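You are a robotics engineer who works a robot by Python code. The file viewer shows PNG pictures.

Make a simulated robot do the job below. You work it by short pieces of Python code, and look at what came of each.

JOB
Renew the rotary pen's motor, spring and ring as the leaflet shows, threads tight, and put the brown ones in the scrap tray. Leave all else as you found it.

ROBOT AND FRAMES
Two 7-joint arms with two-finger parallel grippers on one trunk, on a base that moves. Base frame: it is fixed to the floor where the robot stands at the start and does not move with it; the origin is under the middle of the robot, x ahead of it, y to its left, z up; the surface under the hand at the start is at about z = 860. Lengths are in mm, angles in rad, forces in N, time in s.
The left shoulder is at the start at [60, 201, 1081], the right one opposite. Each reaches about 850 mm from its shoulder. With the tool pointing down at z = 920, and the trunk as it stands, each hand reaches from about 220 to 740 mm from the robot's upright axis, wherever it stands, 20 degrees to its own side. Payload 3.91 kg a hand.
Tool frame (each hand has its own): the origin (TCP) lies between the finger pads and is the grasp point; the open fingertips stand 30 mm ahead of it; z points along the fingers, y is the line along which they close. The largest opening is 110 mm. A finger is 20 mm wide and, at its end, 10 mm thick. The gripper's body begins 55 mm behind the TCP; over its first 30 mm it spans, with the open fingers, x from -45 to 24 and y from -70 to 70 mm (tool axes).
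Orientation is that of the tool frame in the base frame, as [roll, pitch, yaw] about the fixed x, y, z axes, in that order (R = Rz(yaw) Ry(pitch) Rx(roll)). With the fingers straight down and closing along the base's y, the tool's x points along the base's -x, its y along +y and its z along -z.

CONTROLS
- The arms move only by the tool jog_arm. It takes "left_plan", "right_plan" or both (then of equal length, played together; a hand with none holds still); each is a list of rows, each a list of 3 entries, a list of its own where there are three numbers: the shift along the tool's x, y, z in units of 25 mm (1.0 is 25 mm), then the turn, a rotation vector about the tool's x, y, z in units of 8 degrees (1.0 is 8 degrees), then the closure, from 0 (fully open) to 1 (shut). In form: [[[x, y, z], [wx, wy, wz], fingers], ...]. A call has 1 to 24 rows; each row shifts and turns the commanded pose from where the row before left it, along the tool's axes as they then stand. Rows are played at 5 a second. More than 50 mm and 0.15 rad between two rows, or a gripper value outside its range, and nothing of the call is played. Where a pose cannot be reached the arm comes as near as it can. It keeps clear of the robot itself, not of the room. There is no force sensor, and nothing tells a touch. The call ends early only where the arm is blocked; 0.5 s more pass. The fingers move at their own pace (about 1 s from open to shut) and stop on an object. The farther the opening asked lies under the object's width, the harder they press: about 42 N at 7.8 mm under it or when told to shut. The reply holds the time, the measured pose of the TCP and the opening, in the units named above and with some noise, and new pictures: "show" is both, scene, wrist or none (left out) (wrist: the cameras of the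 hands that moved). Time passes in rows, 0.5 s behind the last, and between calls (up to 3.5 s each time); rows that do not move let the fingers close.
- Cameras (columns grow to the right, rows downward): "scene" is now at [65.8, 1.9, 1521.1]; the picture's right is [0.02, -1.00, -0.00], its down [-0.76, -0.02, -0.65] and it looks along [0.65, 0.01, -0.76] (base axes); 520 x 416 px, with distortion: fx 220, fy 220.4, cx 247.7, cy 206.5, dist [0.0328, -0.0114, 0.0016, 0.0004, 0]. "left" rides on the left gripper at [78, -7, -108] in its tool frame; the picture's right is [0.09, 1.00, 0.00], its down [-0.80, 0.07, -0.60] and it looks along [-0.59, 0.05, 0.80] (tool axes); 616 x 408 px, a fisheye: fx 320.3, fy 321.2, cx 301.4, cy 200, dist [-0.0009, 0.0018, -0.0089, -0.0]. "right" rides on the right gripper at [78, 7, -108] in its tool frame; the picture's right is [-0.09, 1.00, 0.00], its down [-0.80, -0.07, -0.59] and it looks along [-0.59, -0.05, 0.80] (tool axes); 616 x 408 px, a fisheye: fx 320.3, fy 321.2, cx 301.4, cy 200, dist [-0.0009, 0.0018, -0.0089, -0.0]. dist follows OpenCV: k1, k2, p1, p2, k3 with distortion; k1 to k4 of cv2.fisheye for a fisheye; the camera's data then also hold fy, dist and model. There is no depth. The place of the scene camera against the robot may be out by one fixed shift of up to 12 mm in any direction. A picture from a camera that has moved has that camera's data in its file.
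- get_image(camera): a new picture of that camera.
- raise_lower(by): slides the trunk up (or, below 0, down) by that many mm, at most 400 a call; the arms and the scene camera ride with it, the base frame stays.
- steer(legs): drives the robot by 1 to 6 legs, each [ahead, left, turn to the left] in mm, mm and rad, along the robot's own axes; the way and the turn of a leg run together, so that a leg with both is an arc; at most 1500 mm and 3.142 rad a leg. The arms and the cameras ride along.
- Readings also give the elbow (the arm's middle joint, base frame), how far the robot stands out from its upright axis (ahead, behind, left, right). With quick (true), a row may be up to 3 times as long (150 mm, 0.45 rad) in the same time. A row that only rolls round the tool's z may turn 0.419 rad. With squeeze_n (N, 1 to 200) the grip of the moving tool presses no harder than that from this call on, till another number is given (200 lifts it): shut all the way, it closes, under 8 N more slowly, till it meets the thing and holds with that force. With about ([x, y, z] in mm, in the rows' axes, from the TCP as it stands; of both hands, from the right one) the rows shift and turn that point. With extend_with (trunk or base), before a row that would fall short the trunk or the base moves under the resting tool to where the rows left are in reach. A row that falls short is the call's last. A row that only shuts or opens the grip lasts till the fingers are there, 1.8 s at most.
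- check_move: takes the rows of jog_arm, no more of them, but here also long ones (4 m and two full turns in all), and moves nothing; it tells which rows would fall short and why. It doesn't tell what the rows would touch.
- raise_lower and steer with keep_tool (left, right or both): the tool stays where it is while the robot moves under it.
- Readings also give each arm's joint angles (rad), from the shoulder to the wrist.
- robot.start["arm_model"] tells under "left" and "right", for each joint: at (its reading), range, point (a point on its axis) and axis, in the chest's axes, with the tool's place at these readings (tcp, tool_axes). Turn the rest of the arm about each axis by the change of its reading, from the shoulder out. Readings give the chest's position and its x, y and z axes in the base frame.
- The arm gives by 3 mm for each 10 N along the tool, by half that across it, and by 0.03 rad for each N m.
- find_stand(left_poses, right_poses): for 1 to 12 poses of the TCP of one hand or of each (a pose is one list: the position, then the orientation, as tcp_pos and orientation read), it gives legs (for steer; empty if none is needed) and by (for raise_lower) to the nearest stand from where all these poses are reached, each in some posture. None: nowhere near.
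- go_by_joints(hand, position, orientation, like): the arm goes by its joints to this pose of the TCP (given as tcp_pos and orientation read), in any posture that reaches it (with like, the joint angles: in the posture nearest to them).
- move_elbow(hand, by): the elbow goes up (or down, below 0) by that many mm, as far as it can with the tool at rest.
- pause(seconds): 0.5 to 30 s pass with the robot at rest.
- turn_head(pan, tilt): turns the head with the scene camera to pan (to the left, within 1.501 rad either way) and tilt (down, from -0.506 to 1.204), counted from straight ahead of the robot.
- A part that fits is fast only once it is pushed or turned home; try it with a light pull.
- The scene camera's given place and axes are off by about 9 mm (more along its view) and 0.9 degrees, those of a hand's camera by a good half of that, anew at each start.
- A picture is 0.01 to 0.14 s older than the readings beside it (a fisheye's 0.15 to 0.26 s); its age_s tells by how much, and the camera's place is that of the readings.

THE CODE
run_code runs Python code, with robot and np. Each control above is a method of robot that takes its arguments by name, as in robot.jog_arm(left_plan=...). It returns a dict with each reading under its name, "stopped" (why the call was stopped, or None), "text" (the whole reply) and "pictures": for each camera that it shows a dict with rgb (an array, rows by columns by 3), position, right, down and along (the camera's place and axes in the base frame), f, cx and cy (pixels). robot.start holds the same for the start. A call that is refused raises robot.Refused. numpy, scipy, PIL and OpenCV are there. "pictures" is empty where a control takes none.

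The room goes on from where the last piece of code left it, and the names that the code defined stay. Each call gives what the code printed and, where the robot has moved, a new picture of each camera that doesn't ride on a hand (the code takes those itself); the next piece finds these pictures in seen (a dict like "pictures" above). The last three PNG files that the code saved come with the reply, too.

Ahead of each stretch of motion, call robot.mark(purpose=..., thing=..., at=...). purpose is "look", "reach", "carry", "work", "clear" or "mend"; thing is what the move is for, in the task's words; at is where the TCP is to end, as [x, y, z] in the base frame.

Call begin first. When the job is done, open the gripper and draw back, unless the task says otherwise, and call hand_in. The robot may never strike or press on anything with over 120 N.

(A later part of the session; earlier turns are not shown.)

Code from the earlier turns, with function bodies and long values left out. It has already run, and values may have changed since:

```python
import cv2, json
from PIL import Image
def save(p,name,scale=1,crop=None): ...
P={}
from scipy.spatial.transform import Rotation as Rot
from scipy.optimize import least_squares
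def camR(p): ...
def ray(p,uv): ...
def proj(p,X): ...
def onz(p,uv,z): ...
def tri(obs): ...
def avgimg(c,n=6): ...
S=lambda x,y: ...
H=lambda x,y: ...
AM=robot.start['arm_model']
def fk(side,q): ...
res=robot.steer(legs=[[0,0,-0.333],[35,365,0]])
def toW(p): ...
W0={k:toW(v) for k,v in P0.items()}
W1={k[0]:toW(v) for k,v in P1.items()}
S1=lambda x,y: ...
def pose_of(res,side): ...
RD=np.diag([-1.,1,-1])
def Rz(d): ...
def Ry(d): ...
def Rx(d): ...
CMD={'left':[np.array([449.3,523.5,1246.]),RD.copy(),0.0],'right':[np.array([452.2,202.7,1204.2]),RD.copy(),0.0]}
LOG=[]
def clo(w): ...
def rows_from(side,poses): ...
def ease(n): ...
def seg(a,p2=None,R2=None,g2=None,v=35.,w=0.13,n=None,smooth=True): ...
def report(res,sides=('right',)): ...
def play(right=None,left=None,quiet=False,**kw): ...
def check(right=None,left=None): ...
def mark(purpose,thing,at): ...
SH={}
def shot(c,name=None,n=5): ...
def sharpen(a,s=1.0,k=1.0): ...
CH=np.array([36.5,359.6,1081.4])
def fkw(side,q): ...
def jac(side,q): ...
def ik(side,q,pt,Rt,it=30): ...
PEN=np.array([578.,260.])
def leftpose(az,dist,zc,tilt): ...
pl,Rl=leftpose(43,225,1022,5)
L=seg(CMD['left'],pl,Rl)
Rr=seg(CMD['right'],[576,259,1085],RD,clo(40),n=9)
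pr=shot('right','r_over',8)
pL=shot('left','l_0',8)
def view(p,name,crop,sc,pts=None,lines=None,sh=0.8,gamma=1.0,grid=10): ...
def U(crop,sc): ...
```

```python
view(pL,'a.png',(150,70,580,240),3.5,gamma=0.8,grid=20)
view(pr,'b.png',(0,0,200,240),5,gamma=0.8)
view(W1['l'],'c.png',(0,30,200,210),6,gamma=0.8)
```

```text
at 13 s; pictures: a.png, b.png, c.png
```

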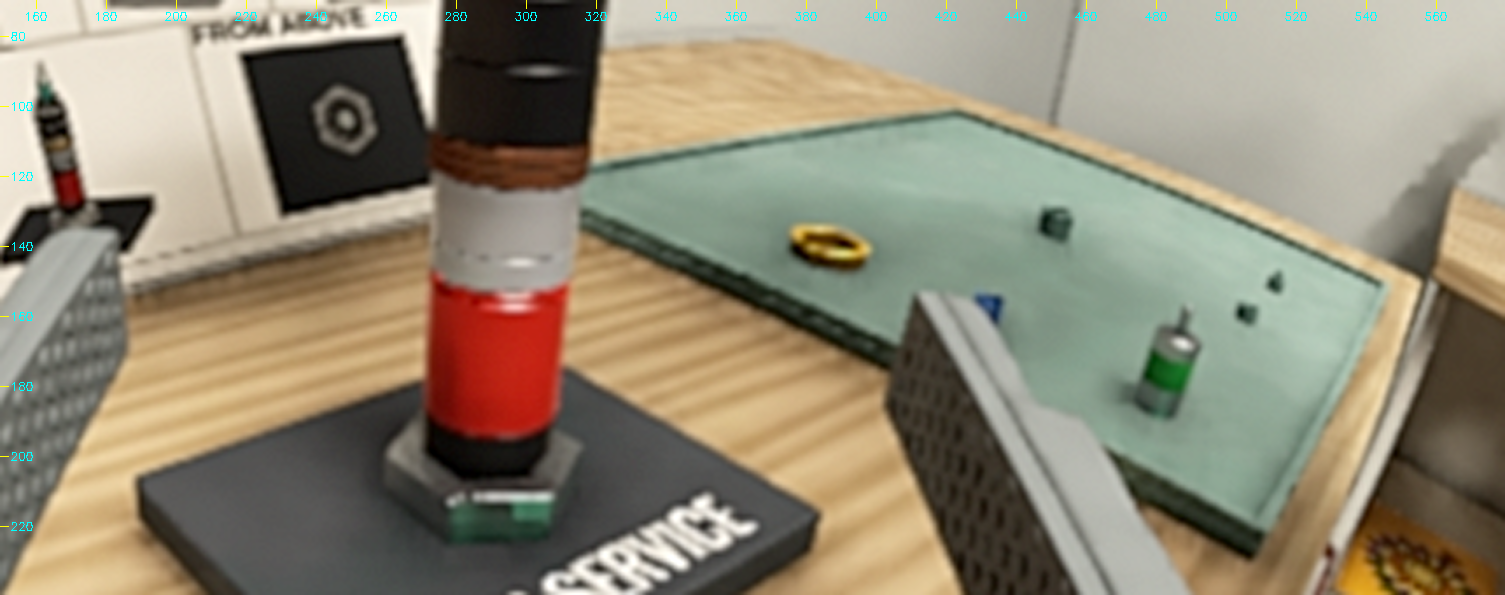

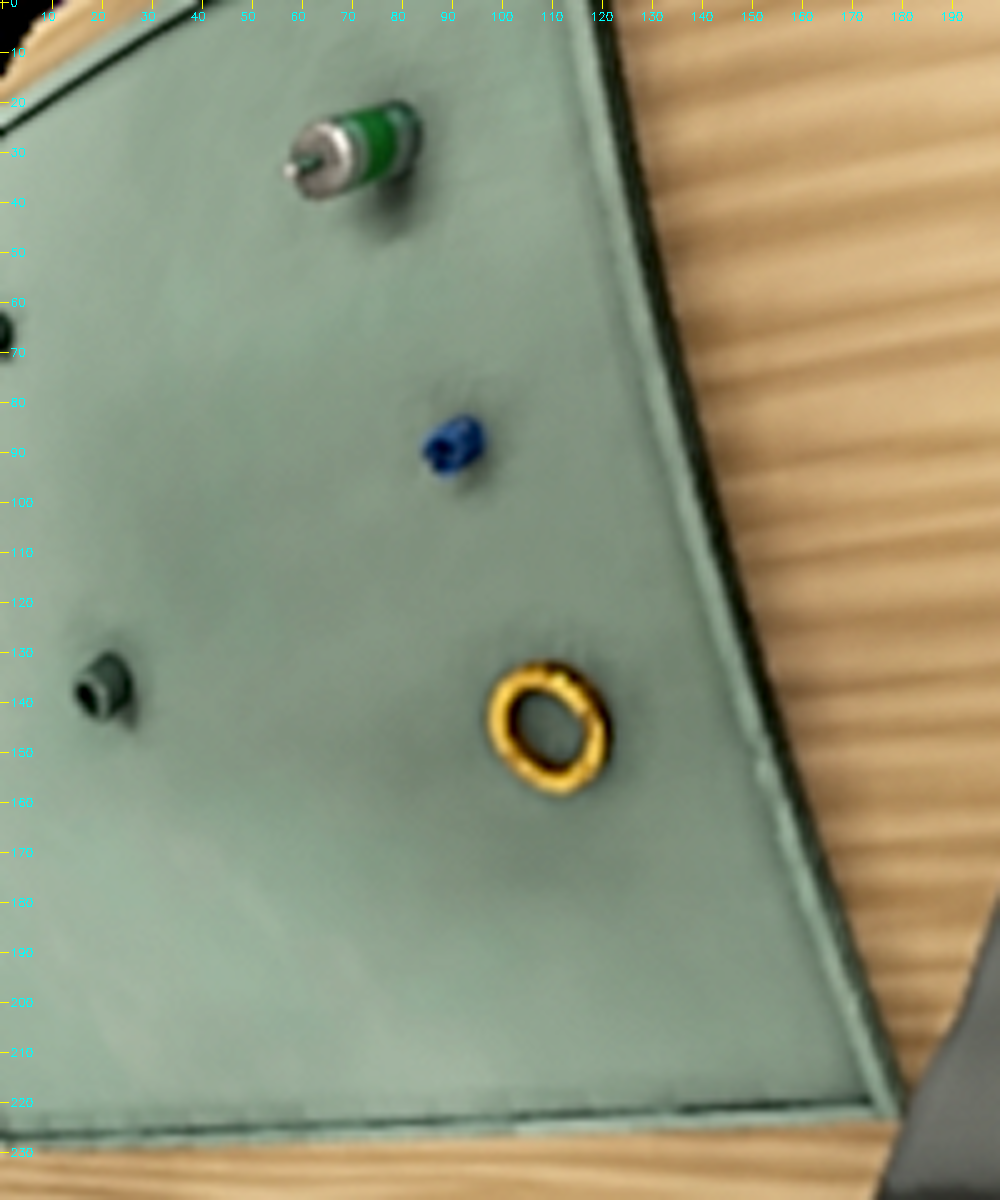

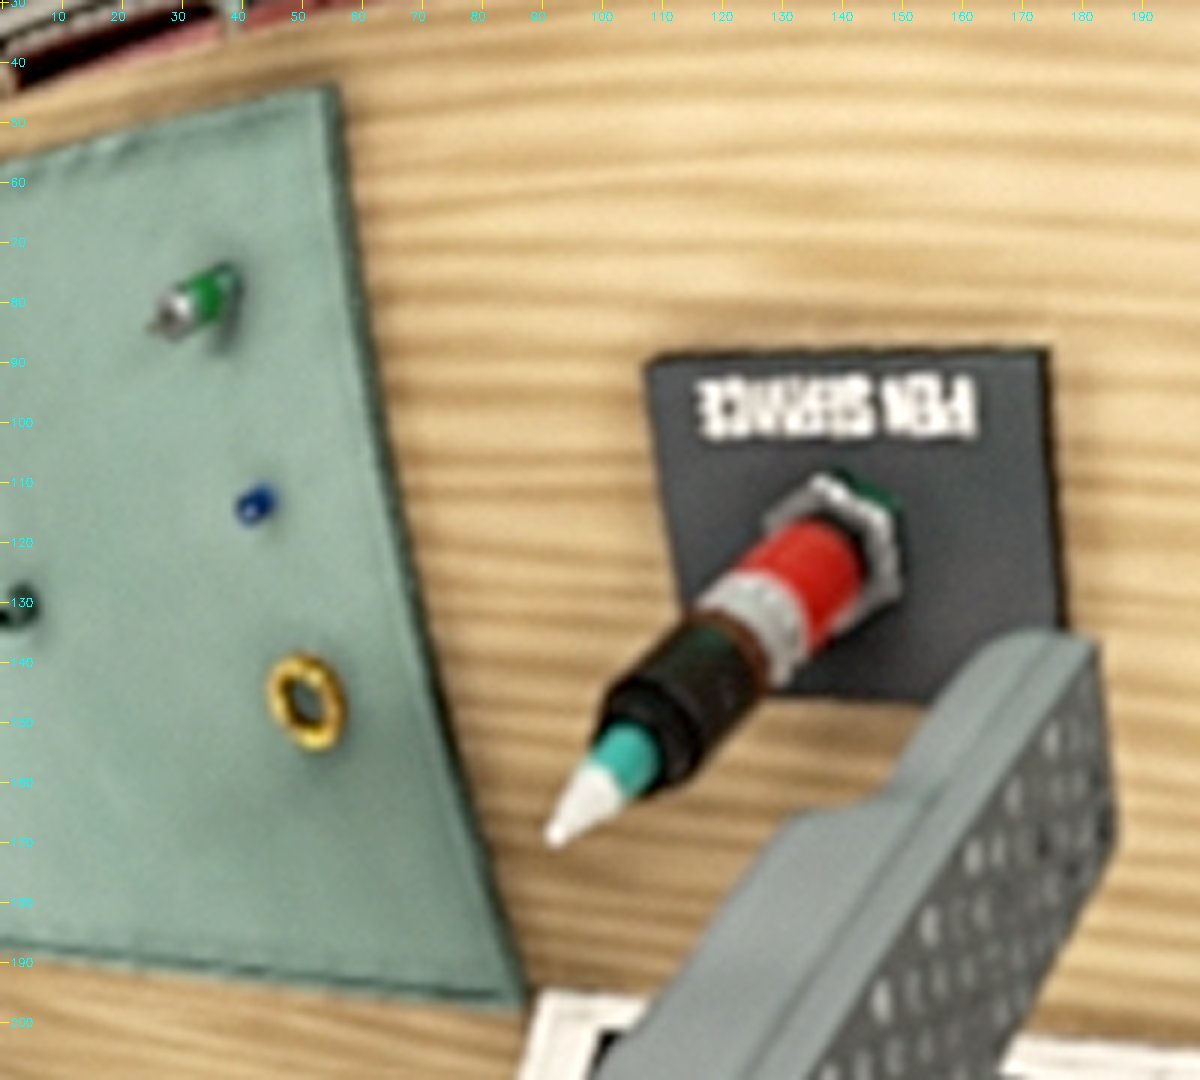

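```python
def orth(M):
    u,_,v=np.linalg.svd(M);return u@v
HE0={'right':(np.array([78,6.9,-108.]),orth(np.array([[-0.088,0.996,0],[-0.801,-0.0707,-0.5948],[-0.5923,-0.0524,0.804]]).T)),
     'left':(np.array([78,-6.9,-108.]),orth(np.array([[0.088,0.996,0],[-0.801,0.0707,-0.5948],[-0.5923,0.0524,0.804]]).T))}
INTR={k:P['right'][k] for k in('f','fy','cx','cy','dist','model')}
def mkcam(pos,Rc,base=None):
    d=dict(base or {});d.update(INTR);d.update(position=pos,right=Rc[:,0],down=Rc[:,1],along=Rc[:,2]);return d
def toolpose(p,side):
    Rt=orth(camR(p))@HE0[side][1].T;pt=p['position']-Rt@HE0[side][0]
    if 'meas' in p: pt=(pt+p['meas'][0])/2
    return pt,Rt
for nm,p,sd in[('l00',W0['l'],'left'),('r00',W0['r'],'right'),('l1',W1['l'],'left'),('r1',W1['r'],'right')]:
    p['cam']=sd;SH[nm]=p
uA=U((200,0),6);uB=U((170,0),5);uC=U((140,70),4);uD=U((150,70),3.5);uE=U((0,0),5);uF=U((0,30),6);uG=U((170,115),8);uH=U((130,20),5)
def uLB(x,y): a=U((110,150),4)(x,y);return (615-a[0],407-a[1])
def uLA(x,y): a=U((60,130),3)(x,y);return (615-a[0],407-a[1])
OBS={
'r_over':{'sFR':uA(180,133),'sFL':uA(994,74),'sBL':uA(993,689),'sBR':uA(269,738),'tip':uA(631,836),'mtip':uE(293,171),'spr':uE(455,445),'ring':uE(549,728),'h1':uE(104,686),'matBL':uE(895,1121),'lBL':H(974,394),'hexF':uA(603,281)},
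'l_0':{'sBL':uB(97,1037),'sFR':uB(1072,1085),'sBR':uB(706,870),'mtip':uD(1186,309),'ring':uD(830,246),'h1':uD(1056,223),'h2':uD(1246,313),'h3':uD(1275,282),'kTL':uB(244,428),'kTR':uB(476,401),'kBL':uB(303,659),'kC':uB(394,521),'matFR':uD(1386,286),'matBR':uD(958,109),'hexF':uB(692,1056)},
'r1':{'sFR':uC(632,100),'sFL':uC(991,88),'sBL':uC(976,350),'sBR':uC(652,366),'tip':uC(890,487),'mtip':uC(108,90),'spr':uC(183,247),'ring':uC(226,411),'h1':H(220,323),'h2':H(183,206),'h3':H(118,224),'lBR':H(501,448),'matBL':H(486,458),'matFR':H(13,201),'matBR':H(135,469),'kC':H(577,491)},
'l1':{'sFR':uF(643,366),'sFL':uF(1042,360),'tip':uF(556,836),'mtip':uF(153,326),'spr':uF(256,505),'ring':uF(306,702),'lBR':uF(541,990),'lBL':H(558,424),'matBL':uF(521,1010)},
'l00':{'sFR':uG(286,122),'sFL':uG(848,328),'sBL':uG(682,702),'sBR':uG(167,517),'tip':uG(321,936),'spr':H(225,234),'ring':H(217,302),'h1':H(94,219),'h2':H(104,113),'h3':H(50,98),'kC':H(314,478)},
'r00':{'mtip':uH(940,330),'spr':uH(865,537),'ring':uH(804,746),'h1':uH(322,526),'h2':uH(376,172),'h3':uH(113,135),'lBR':H(623,461),'matBL':H(611,466),'matFR':H(157,8),'matBR':H(171,372)},
'leafB':{'kTL':uLB(1069,578),'kTR':uLB(1333,544),'kBL':uLB(1079,809),'kC':uLB(1210,679),'lBL':uLB(67,855),'lBR':uLB(1426,786),'matBL':uLB(1449,752)},
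}
FING=[('right',(10,-55,30),(177.6,145.9)),('right',(-10,-55,30),(187.8,176.8)),('right',(10,55,30),(412.1,127.1)),('right',(-10,55,30),(409.6,162.1)),
('right',(10,-20.1,30),(247.1,137.6)),('right',(-10,-20.1,30),(253.3,172.1)),('right',(10,20.1,30),(339.3,129.9)),('right',(-10,20.1,30),(339.3,164.6)),
('left',(10,-55,30),uF(1099,645)),('left',(-10,-55,30),uF(1117,845)),('left',(10,55,30),uD(919,292)),('left',(-10,55,30),uD(886,402))]
def BA(OBS,fw=1.0,verbose=True,extra=None):
    vs=list(OBS);names=sorted({k for v in OBS.values() for k in v})
    names=[k for k in names if sum(k in OBS[v] for v in vs)>=2]
    X0=np.array([tri([(SH[v],OBS[v][k]) for v in vs if k in OBS[v]])[0] for k in names])
    TP={v:toolpose(SH[v],SH[v]['cam']) for v in vs}
    def unpack(x):
        he={}
        for i,sd in enumerate(('right','left')):
            he[sd]=(HE0[sd][0]+x[6*i:6*i+3],HE0[sd][1]@Rot.from_rotvec(x[6*i+3:6*i+6]/200).as_matrix())
        cams={};Rb=Rot.from_rotvec([0,0,x[14]/200]).as_matrix()
        for j,v in enumerate(vs):
            d=x[17+6*j:23+6*j];pt,Rt=TP[v];pt=pt+d[:3];Rt=Rot.from_rotvec(d[3:]/200).as_matrix()@Rt
            if v in('l00','r00'): pt=Rb@pt+[x[12],x[13],0];Rt=Rb@Rt
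            h=he[SH[v]['cam']];cams[v]=mkcam(pt+Rt@h[0],Rt@h[1])
        return he,cams,X0+x[17+6*len(vs):].reshape(-1,3)
    def f(x,det=False):
        he,cams,X=unpack(x);r=[x[0:3]/4,x[3:6]/1.5,x[6:9]/4,x[9:12]/1.5,x[12:14]/4,x[14:15]/1.5,[x[15]/2,x[16]/1.]];D={}
        for j,v in enumerate(vs):
            d=x[17+6*j:23+6*j];r+= [d[:3]/0.6,d[3:]/0.45]
            ks=[k for k in OBS[v] if k in names]
            e=proj(cams[v],X[[names.index(k) for k in ks]])-np.array([OBS[v][k] for k in ks]);r.append(e.ravel()/0.4);D[v]=dict(zip(ks,np.round(e,1).tolist()))
        D['f']=[]
        for sd,Xf,uv in FING:
            Xf=np.array(Xf,float);Xf[2]+=x[15]*0.3;Xf[0]+=np.sign(Xf[0])*x[16]
            e=proj(mkcam(*he[sd]),Xf)-uv;r.append(e/0.6*fw);D['f'].append(np.round(e,1).tolist())
        g=lambda k:X[names.index(k)]
        zs=np.array([g(k)[2] for k in('sFR','sFL','sBL','sBR')]);r.append((zs-zs.mean())/0.2)
        r.append((g('sFR')+g('sBL')-g('sFL')-g('sBR'))/0.3)
        if extra: r+=extra(g,cams,he)
        return D if det else np.concatenate([np.ravel(a) for a in r])
    sol=least_squares(f,np.zeros(17+6*len(vs)+3*len(names)),loss='soft_l1',f_scale=1.5)
    he,cams,X=unpack(sol.x);sg=np.sqrt(np.diag(np.linalg.inv(sol.jac.T@sol.jac)))
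    if verbose:
        print('he',sol.x[:17],'\nsig',sg[:17],'cost',sol.cost)
        for k,v in f(sol.x,True).items(): print(k,v)
        for k,v in zip(names,X): print(k,np.round(v,1),end='; ')
        print()
        for j,v in enumerate(vs): print(v,sol.x[17+6*j:23+6*j])
    return he,cams,dict(zip(names,X))
HE,CAMS,PT=BA(OBS)
print((PT['sFR']+PT['sBL']+PT['sFL']+PT['sBR'])/4)
```

```text
he [-9.503  1.018  7.131 -0.284  1.833 -0.349 -3.895  3.117  5.394  0.078 -0.923  0.783  0.071 -0.668 -0.091 -2.205 -0.889] 
sig [0.428 0.435 0.743 0.54  0.486 0.385 0.421 0.386 0.727 0.466 0.386 0.398 1.1   1.623 0.471 2.044 0.118] cost 114.83984560378704
r_over {'sFR': [0.0, -0.2], 'sFL': [-0.1, 0.1], 'sBL': [0.1, 0.0], 'sBR': [-0.2, -0.4], 'tip': [-0.3, -0.1], 'mtip': [0.0, 0.0], 'spr': [0.1, 0.2], 'ring': [0.0, 0.0], 'h1': [-0.1, 0.2], 'matBL': [0.5, -0.8], 'lBL': [-0.4, 0.1], 'hexF': [0.2, 0.3]}
l_0 {'sBL': [0.1, 0.4], 'sFR': [-0.0, -0.0], 'sBR': [-9.8, -4.1], 'mtip': [0.1, 0.2], 'ring': [-0.0, -0.3], 'h1': [0.1, 0.2], 'h2': [0.0, 0.1], 'h3': [0.0, 0.3], 'kTL': [-0.4, -0.1], 'kTR': [0.1, 0.0], 'kBL': [0.3, 0.1], 'kC': [0.2, 0.1], 'matFR': [-0.0, -0.0], 'matBR': [-0.2, -0.0], 'hexF': [0.3, 0.1]}
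r1 {'sFR': [-0.1, 0.4], 'sFL': [-0.1, 0.0], 'sBL': [-0.2, -0.2], 'sBR': [-0.2, -0.1], 'tip': [0.7, 0.1], 'mtip': [-0.1, 0.1], 'spr': [0.1, -0.0], 'ring': [0.4, -0.1], 'h1': [-0.0, -0.2], 'h2': [-0.2, -0.1], 'h3': [-0.4, 0.1], 'lBR': [-0.2, 0.0], 'matBL': [1.8, -0.1], 'matFR': [-0.1, -0.4], 'matBR': [-0.2, 0.1], 'kC': [0.3, 0.9]}
l1 {'sFR': [0.2, -0.1], 'sFL': [-0.2, -0.1], 'tip': [0.2, 0.2], 'mtip': [-0.1, 0.2], 'spr': [-0.0, -0.1], 'ring': [0.1, -0.1], 'lBR': [0.3, 0.1], 'lBL': [0.0, -0.3], 'matBL': [-0.3, 0.3]}
l00 {'sFR': [0.0, -0.5], 'sFL': [0.5, 0.7], 'sBL': [-0.2, 0.3], 'sBR': [-0.0, -0.2], 'tip': [-0.0, -0.1], 'spr': [-0.3, -0.1], 'ring': [-0.1, 0.0], 'h1': [0.0, 0.1], 'h2': [0.1, 0.1], 'h3': [-0.1, 0.2], 'kC': [-0.0, -0.5]}
r00 {'mtip': [0.2, 0.0], 'spr': [0.1, -0.2], 'ring': [-0.3, -0.2], 'h1': [0.0, 0.1], 'h2': [0.0, 0.1], 'h3': [0.2, -0.1], 'lBR': [0.3, -0.4], 'matBL': [-0.6, 0.4], 'matFR': [-0.0, 0.3], 'matBR': [0.1, -0.1]}
leafB {'kTL': [-0.2, -0.1], 'kTR': [0.0, 0.0], 'kBL': [0.2, 0.1], 'kC': [0.1, -0.0], 'lBL': [0.3, 0.1], 'lBR': [-0.0, 0.3], 'matBL': [-0.6, 0.1]}
f [[-0.1, -0.3], [-0.6, 0.9], [0.7, -0.2], [-0.2, -0.8], [1.2, -0.2], [1.2, -0.5], [-1.5, 0.3], [-0.6, 0.8], [-0.4, -0.3], [0.5, -0.7], [-0.2, 0.4], [0.1, 0.2]]
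h1 [ 592.1 -137.5  871.4]; h2 [ 482.8 -135.5  868.2]; h3 [ 481.9 -215.2  869. ]; hexF [554.1 262.4 885.4]; kBL [764.4 199.7 873.3]; kC [780.9 159.5 902. ]; kTL [799.6 198.5 930.4]; kTR [799.6 118.3 930.1]; lBL [762.2 509.1 861.3]; lBR [755.7  90.2 864.2]; matBL [763.   79.  868.6]; matBR [ 758.2 -357.1  868.7]; matFR [ 423.1 -356.5  865.5]; mtip [485.   23.  903.6]; ring [634.2  21.5 870.7]; sBL [632.3 324.6 870.7]; sBR [630.4 196.4 870.6]; sFL [524.8 326.1 870.6]; sFR [523.1 197.9 870.6]; spr [559.4  22.7 872. ]; tip [ 577.3  261.8 1036.9]; 
r_over [-0.075 -1.874 -1.76   0.024  0.382 -0.063]
l_0 [-0.322  0.001 -0.297  0.39  -0.157 -0.067]
r1 [ 0.106  1.422  1.022 -0.115 -0.249 -0.033]
l1 [ 0.128  0.27  -0.107 -0.03   0.1    1.004]
l00 [ 0.145 -0.214  0.086 -0.306 -0.125  0.022]
r00 [-0.144  0.197 -0.488  0.301  0.447  0.048]
leafB [ 0.146 -0.198  2.831 -0.147 -0.5   -0.011]
[577.645 261.239 870.643]
at 13 s; pictures: none, as the robot has not moved
```

```python
del OBS['l_0']['sBR']
def BA(OBS,fw=1.0,verbose=True,extra=None,sf=1e-3,sp=0.6):
    vs=list(OBS);names=sorted({k for v in OBS.values() for k in v})
    names=[k for k in names if sum(k in OBS[v] for v in vs)>=2]
    X0=np.array([tri([(SH[v],OBS[v][k]) for v in vs if k in OBS[v]])[0] for k in names])
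    TP={v:toolpose(SH[v],SH[v]['cam']) for v in vs};N=20
    def mk(pos,R,sd,x):
        c=mkcam(pos,R);s_=1+x[18 if sd=='right' else 19]/100;c['f']*=s_;c['fy']*=s_;return c
    def unpack(x):
        he={}
        for i,sd in enumerate(('right','left')):
            he[sd]=(HE0[sd][0]+x[6*i:6*i+3],HE0[sd][1]@Rot.from_rotvec(x[6*i+3:6*i+6]/200).as_matrix())
        cams={};Rb=Rot.from_rotvec([0,0,x[14]/200]).as_matrix()
        for j,v in enumerate(vs):
            d=x[N+6*j:N+6+6*j];pt,Rt=TP[v];pt=pt+d[:3];Rt=Rot.from_rotvec(d[3:]/200).as_matrix()@Rt
            if v in('l00','r00'): pt=Rb@pt+[x[12],x[13],0];Rt=Rb@Rt
            h=he[SH[v]['cam']];cams[v]=mk(pt+Rt@h[0],Rt@h[1],SH[v]['cam'],x)
        return he,cams,X0+x[N+6*len(vs):].reshape(-1,3)
    def f(x,det=False):
        he,cams,X=unpack(x);r=[x[0:3]/5,x[3:6]/1.5,x[6:9]/5,x[9:12]/1.5,x[12:14]/4,x[14:15]/1.5,[x[15]/1.5,x[16]/1.,x[17]/1.,x[18]/sf,x[19]/sf]];D={}
        for j,v in enumerate(vs):
            d=x[N+6*j:N+6+6*j];r+= [d[:3]/sp,d[3:]/0.45]
            ks=[k for k in OBS[v] if k in names]
            e=proj(cams[v],X[[names.index(k) for k in ks]])-np.array([OBS[v][k] for k in ks]);r.append(e.ravel()/0.35);D[v]=round(float(np.sqrt((e**2).mean())),2)
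        D['f']=[]
        for sd,Xf,uv in FING:
            Xf=np.array(Xf,float);Xf[2]+=x[15];Xf[0]+=np.sign(Xf[0])*x[16];Xf[1]+=np.sign(Xf[1])*x[17]
            e=proj(mk(*he[sd],sd,x),Xf)-uv;r.append(e/0.6*fw);D['f'].append(np.round(e,1).tolist())
        g=lambda k:X[names.index(k)]
        zs=np.array([g(k)[2] for k in('sFR','sFL','sBL','sBR')]);r.append((zs-zs.mean())/0.2)
        r.append((g('sFR')+g('sBL')-g('sFL')-g('sBR'))/0.3)
        if extra: r+=extra(g,cams,he)
        return D if det else np.concatenate([np.ravel(a) for a in r])
    sol=least_squares(f,np.zeros(N+6*len(vs)+3*len(names)),loss='soft_l1',f_scale=1.5)
    he,cams,X=unpack(sol.x);sg=np.sqrt(np.diag(np.linalg.inv(sol.jac.T@sol.jac)))
    if verbose:
        print('he',sol.x[:N],'\nsig',sg[:N],'cost',sol.cost)
        print(f(sol.x,True))
        for k,v in zip(names,X): print(k,np.round(v,1),end='; ')
        print()
        for j,v in enumerate(vs): print(v,sol.x[N+6*j:N+6+6*j])
    return he,cams,dict(zip(names,X))
_=BA(OBS,sf=2)
HE,CAMS,PT=BA(OBS)
print((PT['sFR']+PT['sBL']+PT['sFL']+PT['sBR'])/4)
```

```text
he [-8.284  1.054  5.153 -0.235  1.964 -0.255 -2.668  3.161  3.658  0.069 -1.008  0.863  0.098 -0.163 -0.035 -0.365 -0.757  0.754  0.227  0.228] 
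sig [0.759 0.429 1.254 0.537 0.496 0.384 0.673 0.438 1.117 0.477 0.469 0.388 1.153 1.628 0.497 0.829 0.125 0.25  0.49  0.394] cost 66.01681918937749
{'r_over': 0.24, 'l_0': 0.17, 'r1': 0.4, 'l1': 0.18, 'l00': 0.27, 'r00': 0.24, 'leafB': 0.2, 'f': [[-0.0, -0.3], [-0.5, 0.9], [0.5, -0.2], [-0.3, -0.9], [0.2, -0.1], [0.3, -0.4], [-0.6, 0.2], [0.3, 0.7], [-0.6, -0.2], [0.3, -0.7], [-0.3, 0.4], [0.1, 0.2]]}
h1 [ 591.6 -136.9  871.7]; h2 [ 482.2 -134.9  868.5]; h3 [ 481.5 -214.7  869.1]; hexF [553.2 263.  886.2]; kBL [763.6 200.1 874. ]; kC [780.2 159.9 902.7]; kTL [799.  198.8 931. ]; kTR [799.1 118.4 930.6]; lBL [760.9 509.3 863. ]; lBR [754.7  90.9 865.2]; matBL [762.   79.7 869.5]; matBR [ 757.7 -356.3  868.7]; matFR [ 422.9 -356.2  865.3]; mtip [484.3  23.6 904.2]; ring [633.5  22.2 871.3]; sBL [631.5 325.2 871.7]; sBR [629.9 197.1 871.7]; sFL [523.9 326.6 871.7]; sFR [522.3 198.5 871.7]; spr [558.8  23.4 872.7]; tip [ 576.3  262.3 1038.2]; 
r_over [-0.075 -1.561 -2.132  0.045  0.362 -0.047]
l_0 [-0.308 -0.351 -0.167  0.439 -0.126 -0.097]
r1 [ 0.081  1.867  0.867 -0.185 -0.217 -0.074]
l1 [ 0.079  0.452 -0.086 -0.     0.15   1.024]
l00 [ 0.085 -0.112  0.168 -0.266 -0.111 -0.015]
r00 [-0.083  0.108 -0.751  0.295  0.495  0.055]
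leafB [ 0.21  -0.105  3.189 -0.038 -0.599  0.004]
he [-8.485  1.068  5.504 -0.281  1.924 -0.217 -2.892  3.046  4.047  0.013 -0.852  0.862 -0.138  0.009 -0.144 -0.349 -0.761  0.744 -0.     0.   ] 
sig [0.574 0.404 0.94  0.529 0.47  0.377 0.549 0.388 0.89  0.459 0.382 0.388 1.074 1.595 0.458 0.83  0.125 0.247 0.001 0.001] cost 66.18680064821777
{'r_over': 0.24, 'l_0': 0.17, 'r1': 0.41, 'l1': 0.18, 'l00': 0.26, 'r00': 0.24, 'leafB': 0.19, 'f': [[-0.0, -0.3], [-0.5, 0.9], [0.5, -0.2], [-0.3, -0.9], [0.2, -0.1], [0.3, -0.4], [-0.6, 0.2], [0.3, 0.7], [-0.6, -0.2], [0.3, -0.7], [-0.3, 0.4], [0.1, 0.2]]}
h1 [ 591.1 -137.4  872. ]; h2 [ 481.6 -135.3  868.8]; h3 [ 480.7 -215.1  869.6]; hexF [553.1 263.  886.2]; kBL [763.8 199.9 873.9]; kC [780.4 159.7 902.7]; kTL [799.3 198.6 931.1]; kTR [799.4 118.1 930.7]; lBL [760.9 509.6 863.2]; lBR [754.7  90.6 865.2]; matBL [762.1  79.4 869.6]; matBR [ 757.2 -357.5  869.1]; matFR [ 421.7 -356.7  866. ]; mtip [483.9  23.4 904.4]; ring [633.3  21.8 871.4]; sBL [631.5 325.2 871.7]; sBR [629.8 197.  871.7]; sFL [523.8 326.7 871.7]; sFR [522.1 198.5 871.7]; spr [558.4  23.1 872.8]; tip [ 576.3  262.2 1038.2]; 
r_over [-0.087 -1.593 -2.11   0.072  0.364 -0.032]
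l_0 [-0.346 -0.357 -0.164  0.425 -0.115 -0.047]
r1 [ 0.059  1.811  0.853 -0.166 -0.201 -0.108]
l1 [ 0.101  0.463 -0.109  0.048  0.149  1.018]
l00 [ 0.097 -0.112  0.144 -0.253 -0.111 -0.004]
r00 [-0.1    0.112 -0.668  0.252  0.497  0.039]
leafB [ 0.264 -0.103  3.486 -0.041 -0.684  0.008]
[576.783 261.872 871.704]
at 13 s; pictures: none, as the robot has not moved
```

```python
def flow(a,b,box):
    x0,y0,x1,y1=box
    A=cv2.cvtColor(a['rgb'],cv2.COLOR_RGB2GRAY).astype(np.float32);B=cv2.cvtColor(b['rgb'],cv2.COLOR_RGB2GRAY).astype(np.float32)
    M=np.array([[1,0,x0],[0,1,y0]],np.float32)
    cc,M=cv2.findTransformECC(A[y0:y1,x0:x1].copy(),B,M,cv2.MOTION_TRANSLATION,(3,100,1e-6),None,3)
    return np.array([M[0,2]-x0,M[1,2]-y0,cc])
p2=shot('left',None,8);r2=shot('right',None,8)
print(flow(pL,p2,(200,20,400,240)),p2['age_s'],pL['age_s'],p2['position'],pL['position'])
print(flow(pr,r2,(220,5,380,125)),r2['age_s'],pr['age_s'],r2['position'],pr['position'])
print({k:v['age_s'] for k,v in SH.items()})
for e in LOG:
    r_=e['res'];print(r_['time'],r_['chest position'],r_['chest axes'][0],r_['robot x, y, heading'],fkw('right',r_['right_joint angles'])[0]-e['cmd']['right'][0],fkw('left',r_['left_joint angles'])[0]-e['cmd']['left'][0])
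```

```text
[ 0.003 -0.004  1.   ] 0.187 0.187 [ 415.776  420.017 1021.2  ] [ 415.776  420.017 1021.2  ]
[-0.    -0.009  1.   ] 0.249 0.249 [ 496.777  266.022 1194.5  ] [ 496.777  266.022 1194.5  ]
{'leafA': 0.242, 'leafB': 0.254, 'r_over': 0.249, 'l_0': 0.187, 'l00': 0.194, 'r00': 0.257, 'l1': 0.201, 'r1': 0.23}
6.2 [154.0, 328.8, 1081.5] [0.946, -0.3243, -0.0019] [154.5, 328.6, -0.326] [-2.527 -2.846  2.761] [-2.576  0.872  2.019]
7.5 [154.0, 328.8, 1081.5] [0.946, -0.3243, -0.0019] [154.5, 328.6, -0.326] [-3.854 -2.729  3.19 ] [-2.576  0.872  2.019]
12.9 [153.7, 327.6, 1080.4] [0.9459, -0.3243, -0.0024] [154.5, 328.6, -0.326] [-3.715 -2.446  3.673] [-4.067 -0.234  4.49 ]
at 13 s; pictures: none, as the robot has not moved
```

```python
import inspect
LOOSE={'leafB':5,'r1':3,'l1':3}
def BA(OBS,fw=1.0,verbose=True,extra=None,sp=0.6,x0=None):
    vs=list(OBS);names=sorted({k for v in OBS.values() for k in v})
    names=[k for k in names if sum(k in OBS[v] for v in vs)>=2]
    X0=np.array([tri([(SH[v],OBS[v][k]) for v in vs if k in OBS[v]])[0] for k in names])
    TP={v:toolpose(SH[v],SH[v]['cam']) for v in vs};N=18
    IDX={v:([names.index(k) for k in OBS[v] if k in names],np.array([OBS[v][k] for k in OBS[v] if k in names])) for v in vs}
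    def unpack(x):
        he={}
        for i,sd in enumerate(('right','left')):
            he[sd]=(HE0[sd][0]+x[6*i:6*i+3],HE0[sd][1]@Rot.from_rotvec(x[6*i+3:6*i+6]/200).as_matrix())
        cams={};Rb=Rot.from_rotvec([0,0,x[14]/200]).as_matrix()
        for j,v in enumerate(vs):
            d=x[N+6*j:N+6+6*j];pt,Rt=TP[v];pt=pt+d[:3];Rt=Rot.from_rotvec(d[3:]/200).as_matrix()@Rt
            if v in('l00','r00'): pt=Rb@pt+[x[12],x[13],0];Rt=Rb@Rt
            h=he[SH[v]['cam']];cams[v]=mkcam(pt+Rt@h[0],Rt@h[1],SH[v])
        return he,cams,X0+x[N+6*len(vs):].reshape(-1,3)
    def f(x,det=False):
        he,cams,X=unpack(x);r=[x[0:3]/5,x[3:6]/1.5,x[6:9]/5,x[9:12]/1.5,x[12:14]/4,x[14:15]/1.5,[x[15]/1.5,x[16]/1.,x[17]/1.]];D={}
        for j,v in enumerate(vs):
            d=x[N+6*j:N+6+6*j]/LOOSE.get(v,1);r+= [d[:3]/sp,d[3:]/0.45]
            e=proj(cams[v],X[IDX[v][0]])-IDX[v][1];r.append(e.ravel()/0.35);D[v]=round(float(np.sqrt((e**2).mean())),2)
        D['f']=[]
        for sd,Xf,uv in FING:
            Xf=np.array(Xf,float);Xf[2]+=x[15];Xf[0]+=np.sign(Xf[0])*x[16];Xf[1]+=np.sign(Xf[1])*x[17]
            e=proj(mkcam(*he[sd]),Xf)-uv;r.append(e/0.6*fw);D['f'].append(np.round(e,1).tolist())
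        g=lambda k:X[names.index(k)]
        zs=np.array([g(k)[2] for k in('sFR','sFL','sBL','sBR')]);r.append((zs-zs.mean())/0.2)
        r.append((g('sFR')+g('sBL')-g('sFL')-g('sBR'))/0.3)
        if extra: r+=extra(g,cams,he)
        return D if det else np.concatenate([np.ravel(a) for a in r])
    sol=least_squares(f,np.zeros(N+6*len(vs)+3*len(names)),loss='soft_l1',f_scale=1.5)
    he,cams,X=unpack(sol.x);sg=np.sqrt(np.diag(np.linalg.inv(sol.jac.T@sol.jac)))
    if verbose:
        print('he',sol.x[:N],'\nsig',sg[:N],'cost',sol.cost)
        print(f(sol.x,True))
        for k,v in zip(names,X): print(k,np.round(v,1),end='; ')
        print()
        for j,v in enumerate(vs): print(v,sol.x[N+6*j:N+6+6*j])
    return he,cams,dict(zip(names,X))
HE,CAMS,PT=BA(OBS)
SC=(PT['sFR']+PT['sBL']+PT['sFL']+PT['sBR'])/4;print(SC)
def circ(c,r,n=48):
    a=np.linspace(0,2*np.pi,n+1);return np.array(c,float)+np.stack([r*np.cos(a),r*np.sin(a),0*a],1)
def rz_of(cam,uv,ax):
    # closest approach of the ray to the vertical axis: signed lateral offset and height
    d=ray(cam,uv);o=cam['position'];h=d[:2]/np.linalg.norm(d[:2]);v=np.array(ax[:2])-o[:2]
    s_=v@h/np.linalg.norm(d[:2]);return float(h[0]*v[1]-h[1]*v[0]),float(o[2]+s_*d[2])
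def zfront(cam,uv,ax,r):
    d=ray(cam,uv);o=cam['position'];v=np.array(ax[:2])-o[:2];return float(o[2]+d[2]*(np.linalg.norm(v)-r)/np.linalg.norm(d[:2]))
PEN=(SC[:2]+PT['tip'][:2])/2;cl=CAMS['l_0']
for nm,a,b in[('teal top',(620,137),(717,143)),('teal bot',(612,250),(708,258)),('nose',(568,252),(746,268)),('grip top',(535,320),(767,340)),('grip bot',(521,545),(744,560)),('ring',(515,580),(742,600)),('frame',(519,650),(727,665)),('red top',(516,740),(713,760)),('red bot',(508,925),(695,945))]:
    A=rz_of(cl,uB(*a),PEN);B=rz_of(cl,uB(*b),PEN);print(nm,'dia %.1f off %.1f z %.1f %.1f'%(B[0]-A[0],(A[0]+B[0])/2,A[1],B[1]))
for nm,a,r_ in[('grip/ring',(630,560),16),('ring/frame',(625,620),16),('frame/red',(612,768),15),('red/cap',(598,977),15),('socket top',(590,1058),23)]: print(nm,zfront(cl,uB(*a),PEN,r_))
```

```text
he [-8.532  1.057  5.337  0.198  1.949 -0.381 -2.524  3.294  3.764  0.112 -1.233  0.953  0.73   1.129  0.063  0.103 -0.72   0.917] 
sig [0.597 0.466 1.017 0.584 0.548 0.429 0.569 0.433 0.986 0.513 0.436 0.403 1.23  1.635 0.509 0.876 0.123 0.246] cost 47.327147538089626
{'r_over': 0.2, 'l_0': 0.16, 'r1': 0.39, 'l1': 0.17, 'l00': 0.27, 'r00': 0.23, 'leafB': 0.16, 'f': [[0.0, -0.4], [-0.4, 1.0], [0.5, -0.1], [-0.4, -0.7], [0.0, -0.1], [0.1, -0.3], [-0.3, 0.3], [0.5, 0.8], [-0.3, -0.1], [0.6, -0.6], [-0.4, 0.3], [-0.0, 0.2]]}
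h1 [ 591.4 -136.1  873.5]; h2 [ 482.  -134.2  870.2]; h3 [ 481.3 -214.   871.1]; hexF [552.8 264.  887.6]; kBL [763.5 201.1 875.5]; kC [780.  160.9 904.3]; kTL [799.1 199.7 932.5]; kTR [799.2 119.2 932.2]; lBL [759.7 510.8 864.9]; lBR [754.8  91.7 866.5]; matBL [762.2  80.5 870.7]; matBR [ 757.4 -355.5  871.2]; matFR [ 422.5 -355.6  867.6]; mtip [484.2  24.4 905.7]; ring [633.4  23.  872.8]; sBL [631.  326.2 873.1]; sBR [629.6 198.2 873.1]; sFL [523.5 327.7 873.1]; sFR [522.  199.6 873.1]; spr [558.6  24.2 874.1]; tip [ 576.4  263.4 1039. ]; 
r_over [ 0.096 -0.51  -0.939  0.059  0.066  0.124]
l_0 [-0.198 -0.01   0.242  0.104 -0.177 -0.117]
r1 [ 0.455  3.445  1.819 -0.482 -0.625 -0.133]
l1 [ 0.454  2.029 -0.038 -0.125  0.243  1.575]
l00 [ 0.123 -0.05   0.25  -0.276 -0.184  0.168]
r00 [-0.106  0.075 -0.126  0.11   0.131 -0.102]
leafB [-0.459  0.306  5.239  0.369 -1.38   0.507]
[576.519 262.902 873.114]
teal top dia 12.8 off 0.6 z 1017.7 1018.0
teal bot dia 12.9 off 0.8 z 1002.1 1002.1
nose dia 23.9 off 0.5 z 1001.4 1001.2
grip top dia 31.4 off 0.5 z 991.8 991.6
grip bot dia 31.5 off 0.5 z 959.6 960.0
ring dia 32.4 off 0.4 z 954.4 954.1
frame dia 30.2 off 0.4 z 943.8 944.1
red top dia 29.4 off 0.3 z 929.7 929.0
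red bot dia 29.6 off 0.5 z 898.5 897.5
grip/ring 962.7391234087837
ring/frame 954.370034769856
frame/red 932.3546873455908
red/cap 898.5844267109757
socket top 889.3683566195734
at 13 s; pictures: none, as the robot has not moved
```

```python
def hold(ps,k=1): return list(ps)+[ps[-1]]*k
def cal(p):
    sd=p['cam'];pt,Rt=toolpose(p,sd);h=HE[sd];c=mkcam(pt+Rt@h[0],Rt@h[1],p);c['tool']=(pt,Rt);return c
def incam(p):
    c=mkcam(*HE[p['cam']],p);return c     # camera in the tool frame
CL=dict(CAMS['l_0'])
def lshot(name=None,n=6):
    p=shot('left',name,n);c=dict(CL);c['rgb']=p['rgb'];c['log']=p['log']
    if name: SH[name+'_c']=c
    return c
mark('reach','cartridge of the pen',[576.6,263.3,1034])
play(right=hold(seg(CMD['right'],[576.6,263.3,1034],None,clo(26),v=20),1))
pr=shot('right','r_cart',8);pL=lshot('l_cart')
c=cal(pr);PEN=np.array([576.2,262.7]);print(c['tool'][0])
axis=np.array([[0,0,z] for z in np.linspace(-20,60,9)])
a=view(pr,None,(230,20,380,250),5,gamma=0.7,lines=[proj(incam(pr),axis),(proj(c,circ([*PEN,1018],6.4)),(255,0,0)),(proj(c,circ([*PEN,992],15.7)),(255,0,0))],pts=proj(c,[[*PEN,1039]]))
b=view(pL,None,(230,0,380,230),5,gamma=0.7)
save(np.hstack([a,b]),'a.png');print(flow(CL,pL,(200,160,400,240)))
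```

```text
right t 14.7 cmd [ 576.6  263.3 1034. ] err [-0.9 -0.2  1.9] rot [ 0.002 -0.001 -0.002] w 26.5 q [0.014, 0.775, 0.55, 1.323, -0.712, 1.356, 0.668] chz 1080.4
[ 575.749  262.901 1035.64 ]
[-0.9    0.043  0.977]
at 15 s; pictures: scene, a.png
```

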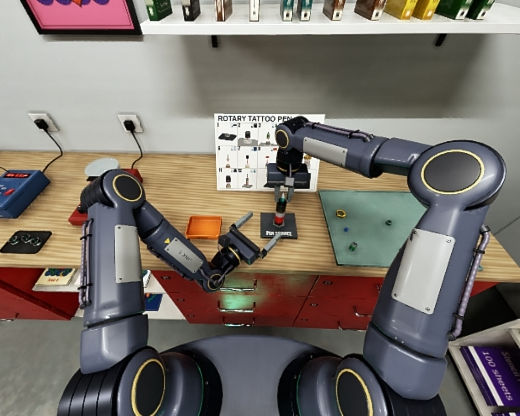

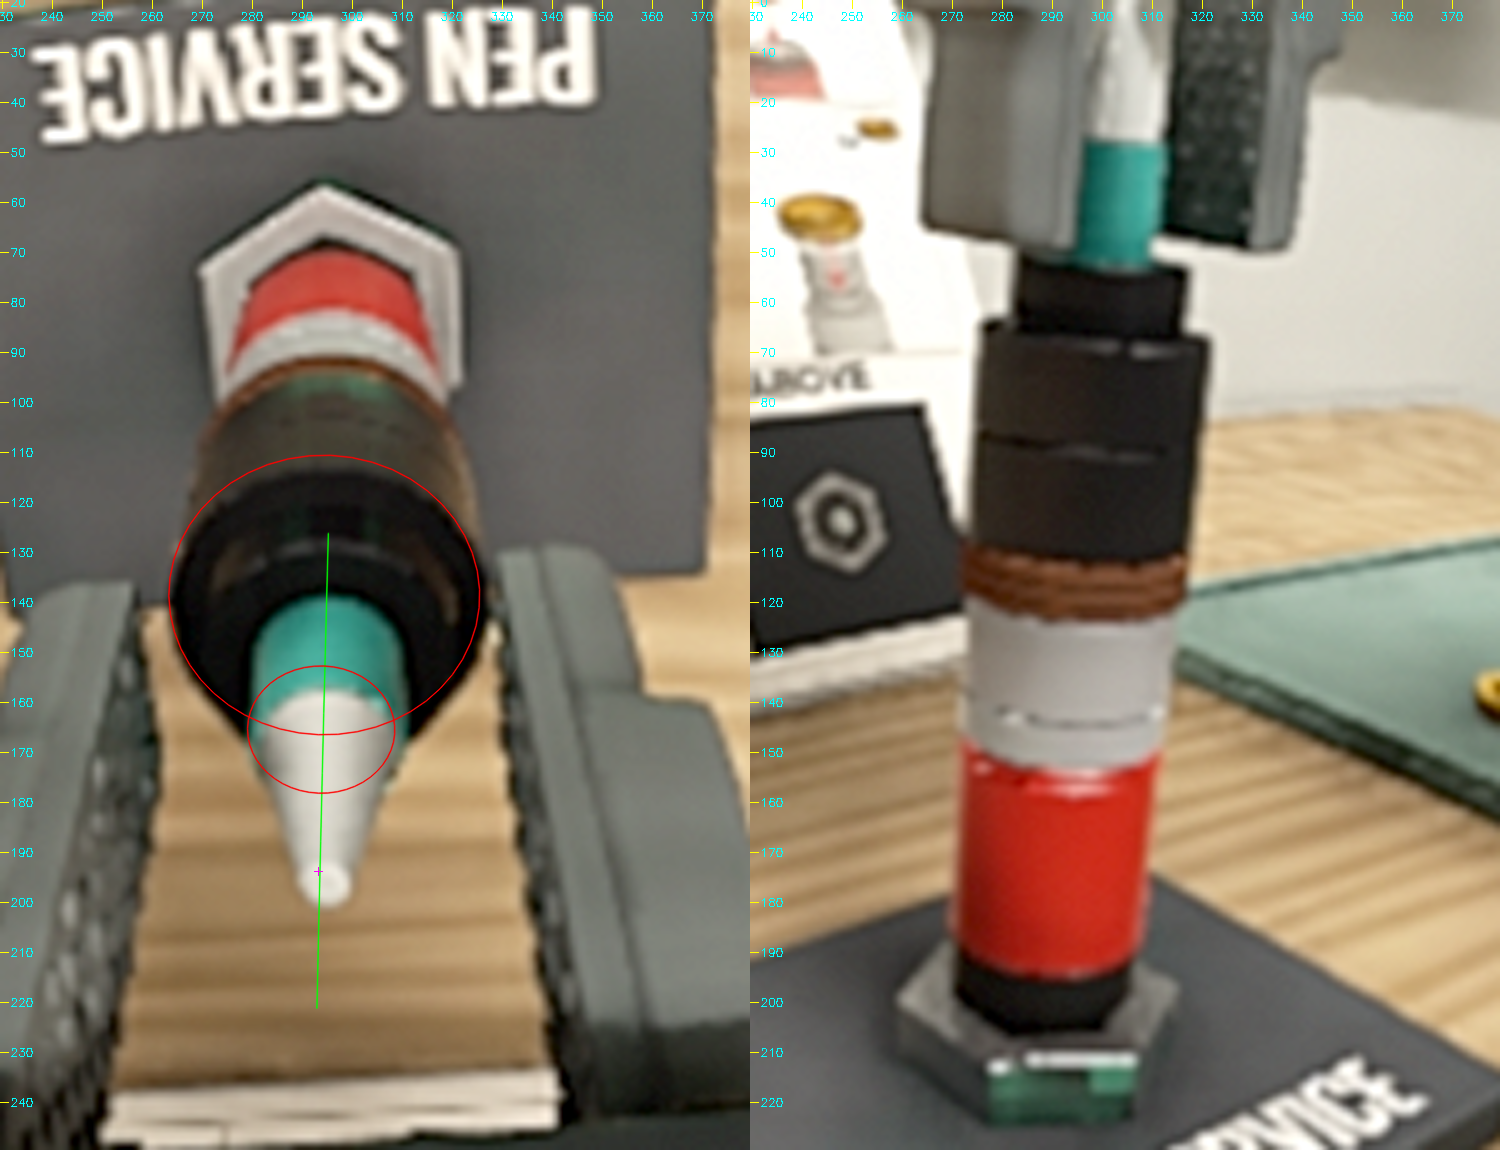

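```python
from scipy.ndimage import map_coordinates,gaussian_filter
def gray(p): return cv2.cvtColor(p['rgb'],cv2.COLOR_RGB2GRAY).astype(np.float32)
def samp(img,uv,order=3):
    uv=np.asarray(uv);co=[uv[...,1],uv[...,0]]
    if img.ndim==2: return map_coordinates(img.astype(np.float32),co,order=order,mode='nearest')
    return np.stack([map_coordinates(img[...,i].astype(np.float32),co,order=order,mode='nearest') for i in range(3)],-1)
def ortho(c,ctr,half,res,rgb=True):
    g=np.arange(-half,half+1e-6,res);X=np.zeros((len(g),len(g),3));X[...,0]=ctr[0]-g[:,None];X[...,1]=ctr[1]-g[None,:];X[...,2]=ctr[2]
    return np.clip(samp(c['rgb'] if rgb else gray(c),proj(c,X)),0,255)
cc=cal(pr)
ims=[ortho(c_,SC,75,0.25).astype(np.uint8) for c_ in(CAMS['r_over'],cc,CAMS['l_0'])]
save(np.hstack(ims),'a.png')
view(pr,'b.png',(180,0,420,210),5,gamma=0.7)
view(pL,'c.png',(250,0,360,75),12,gamma=0.7,grid=5)
```

```text
at 15 s; pictures: a.png, b.png, c.png
```

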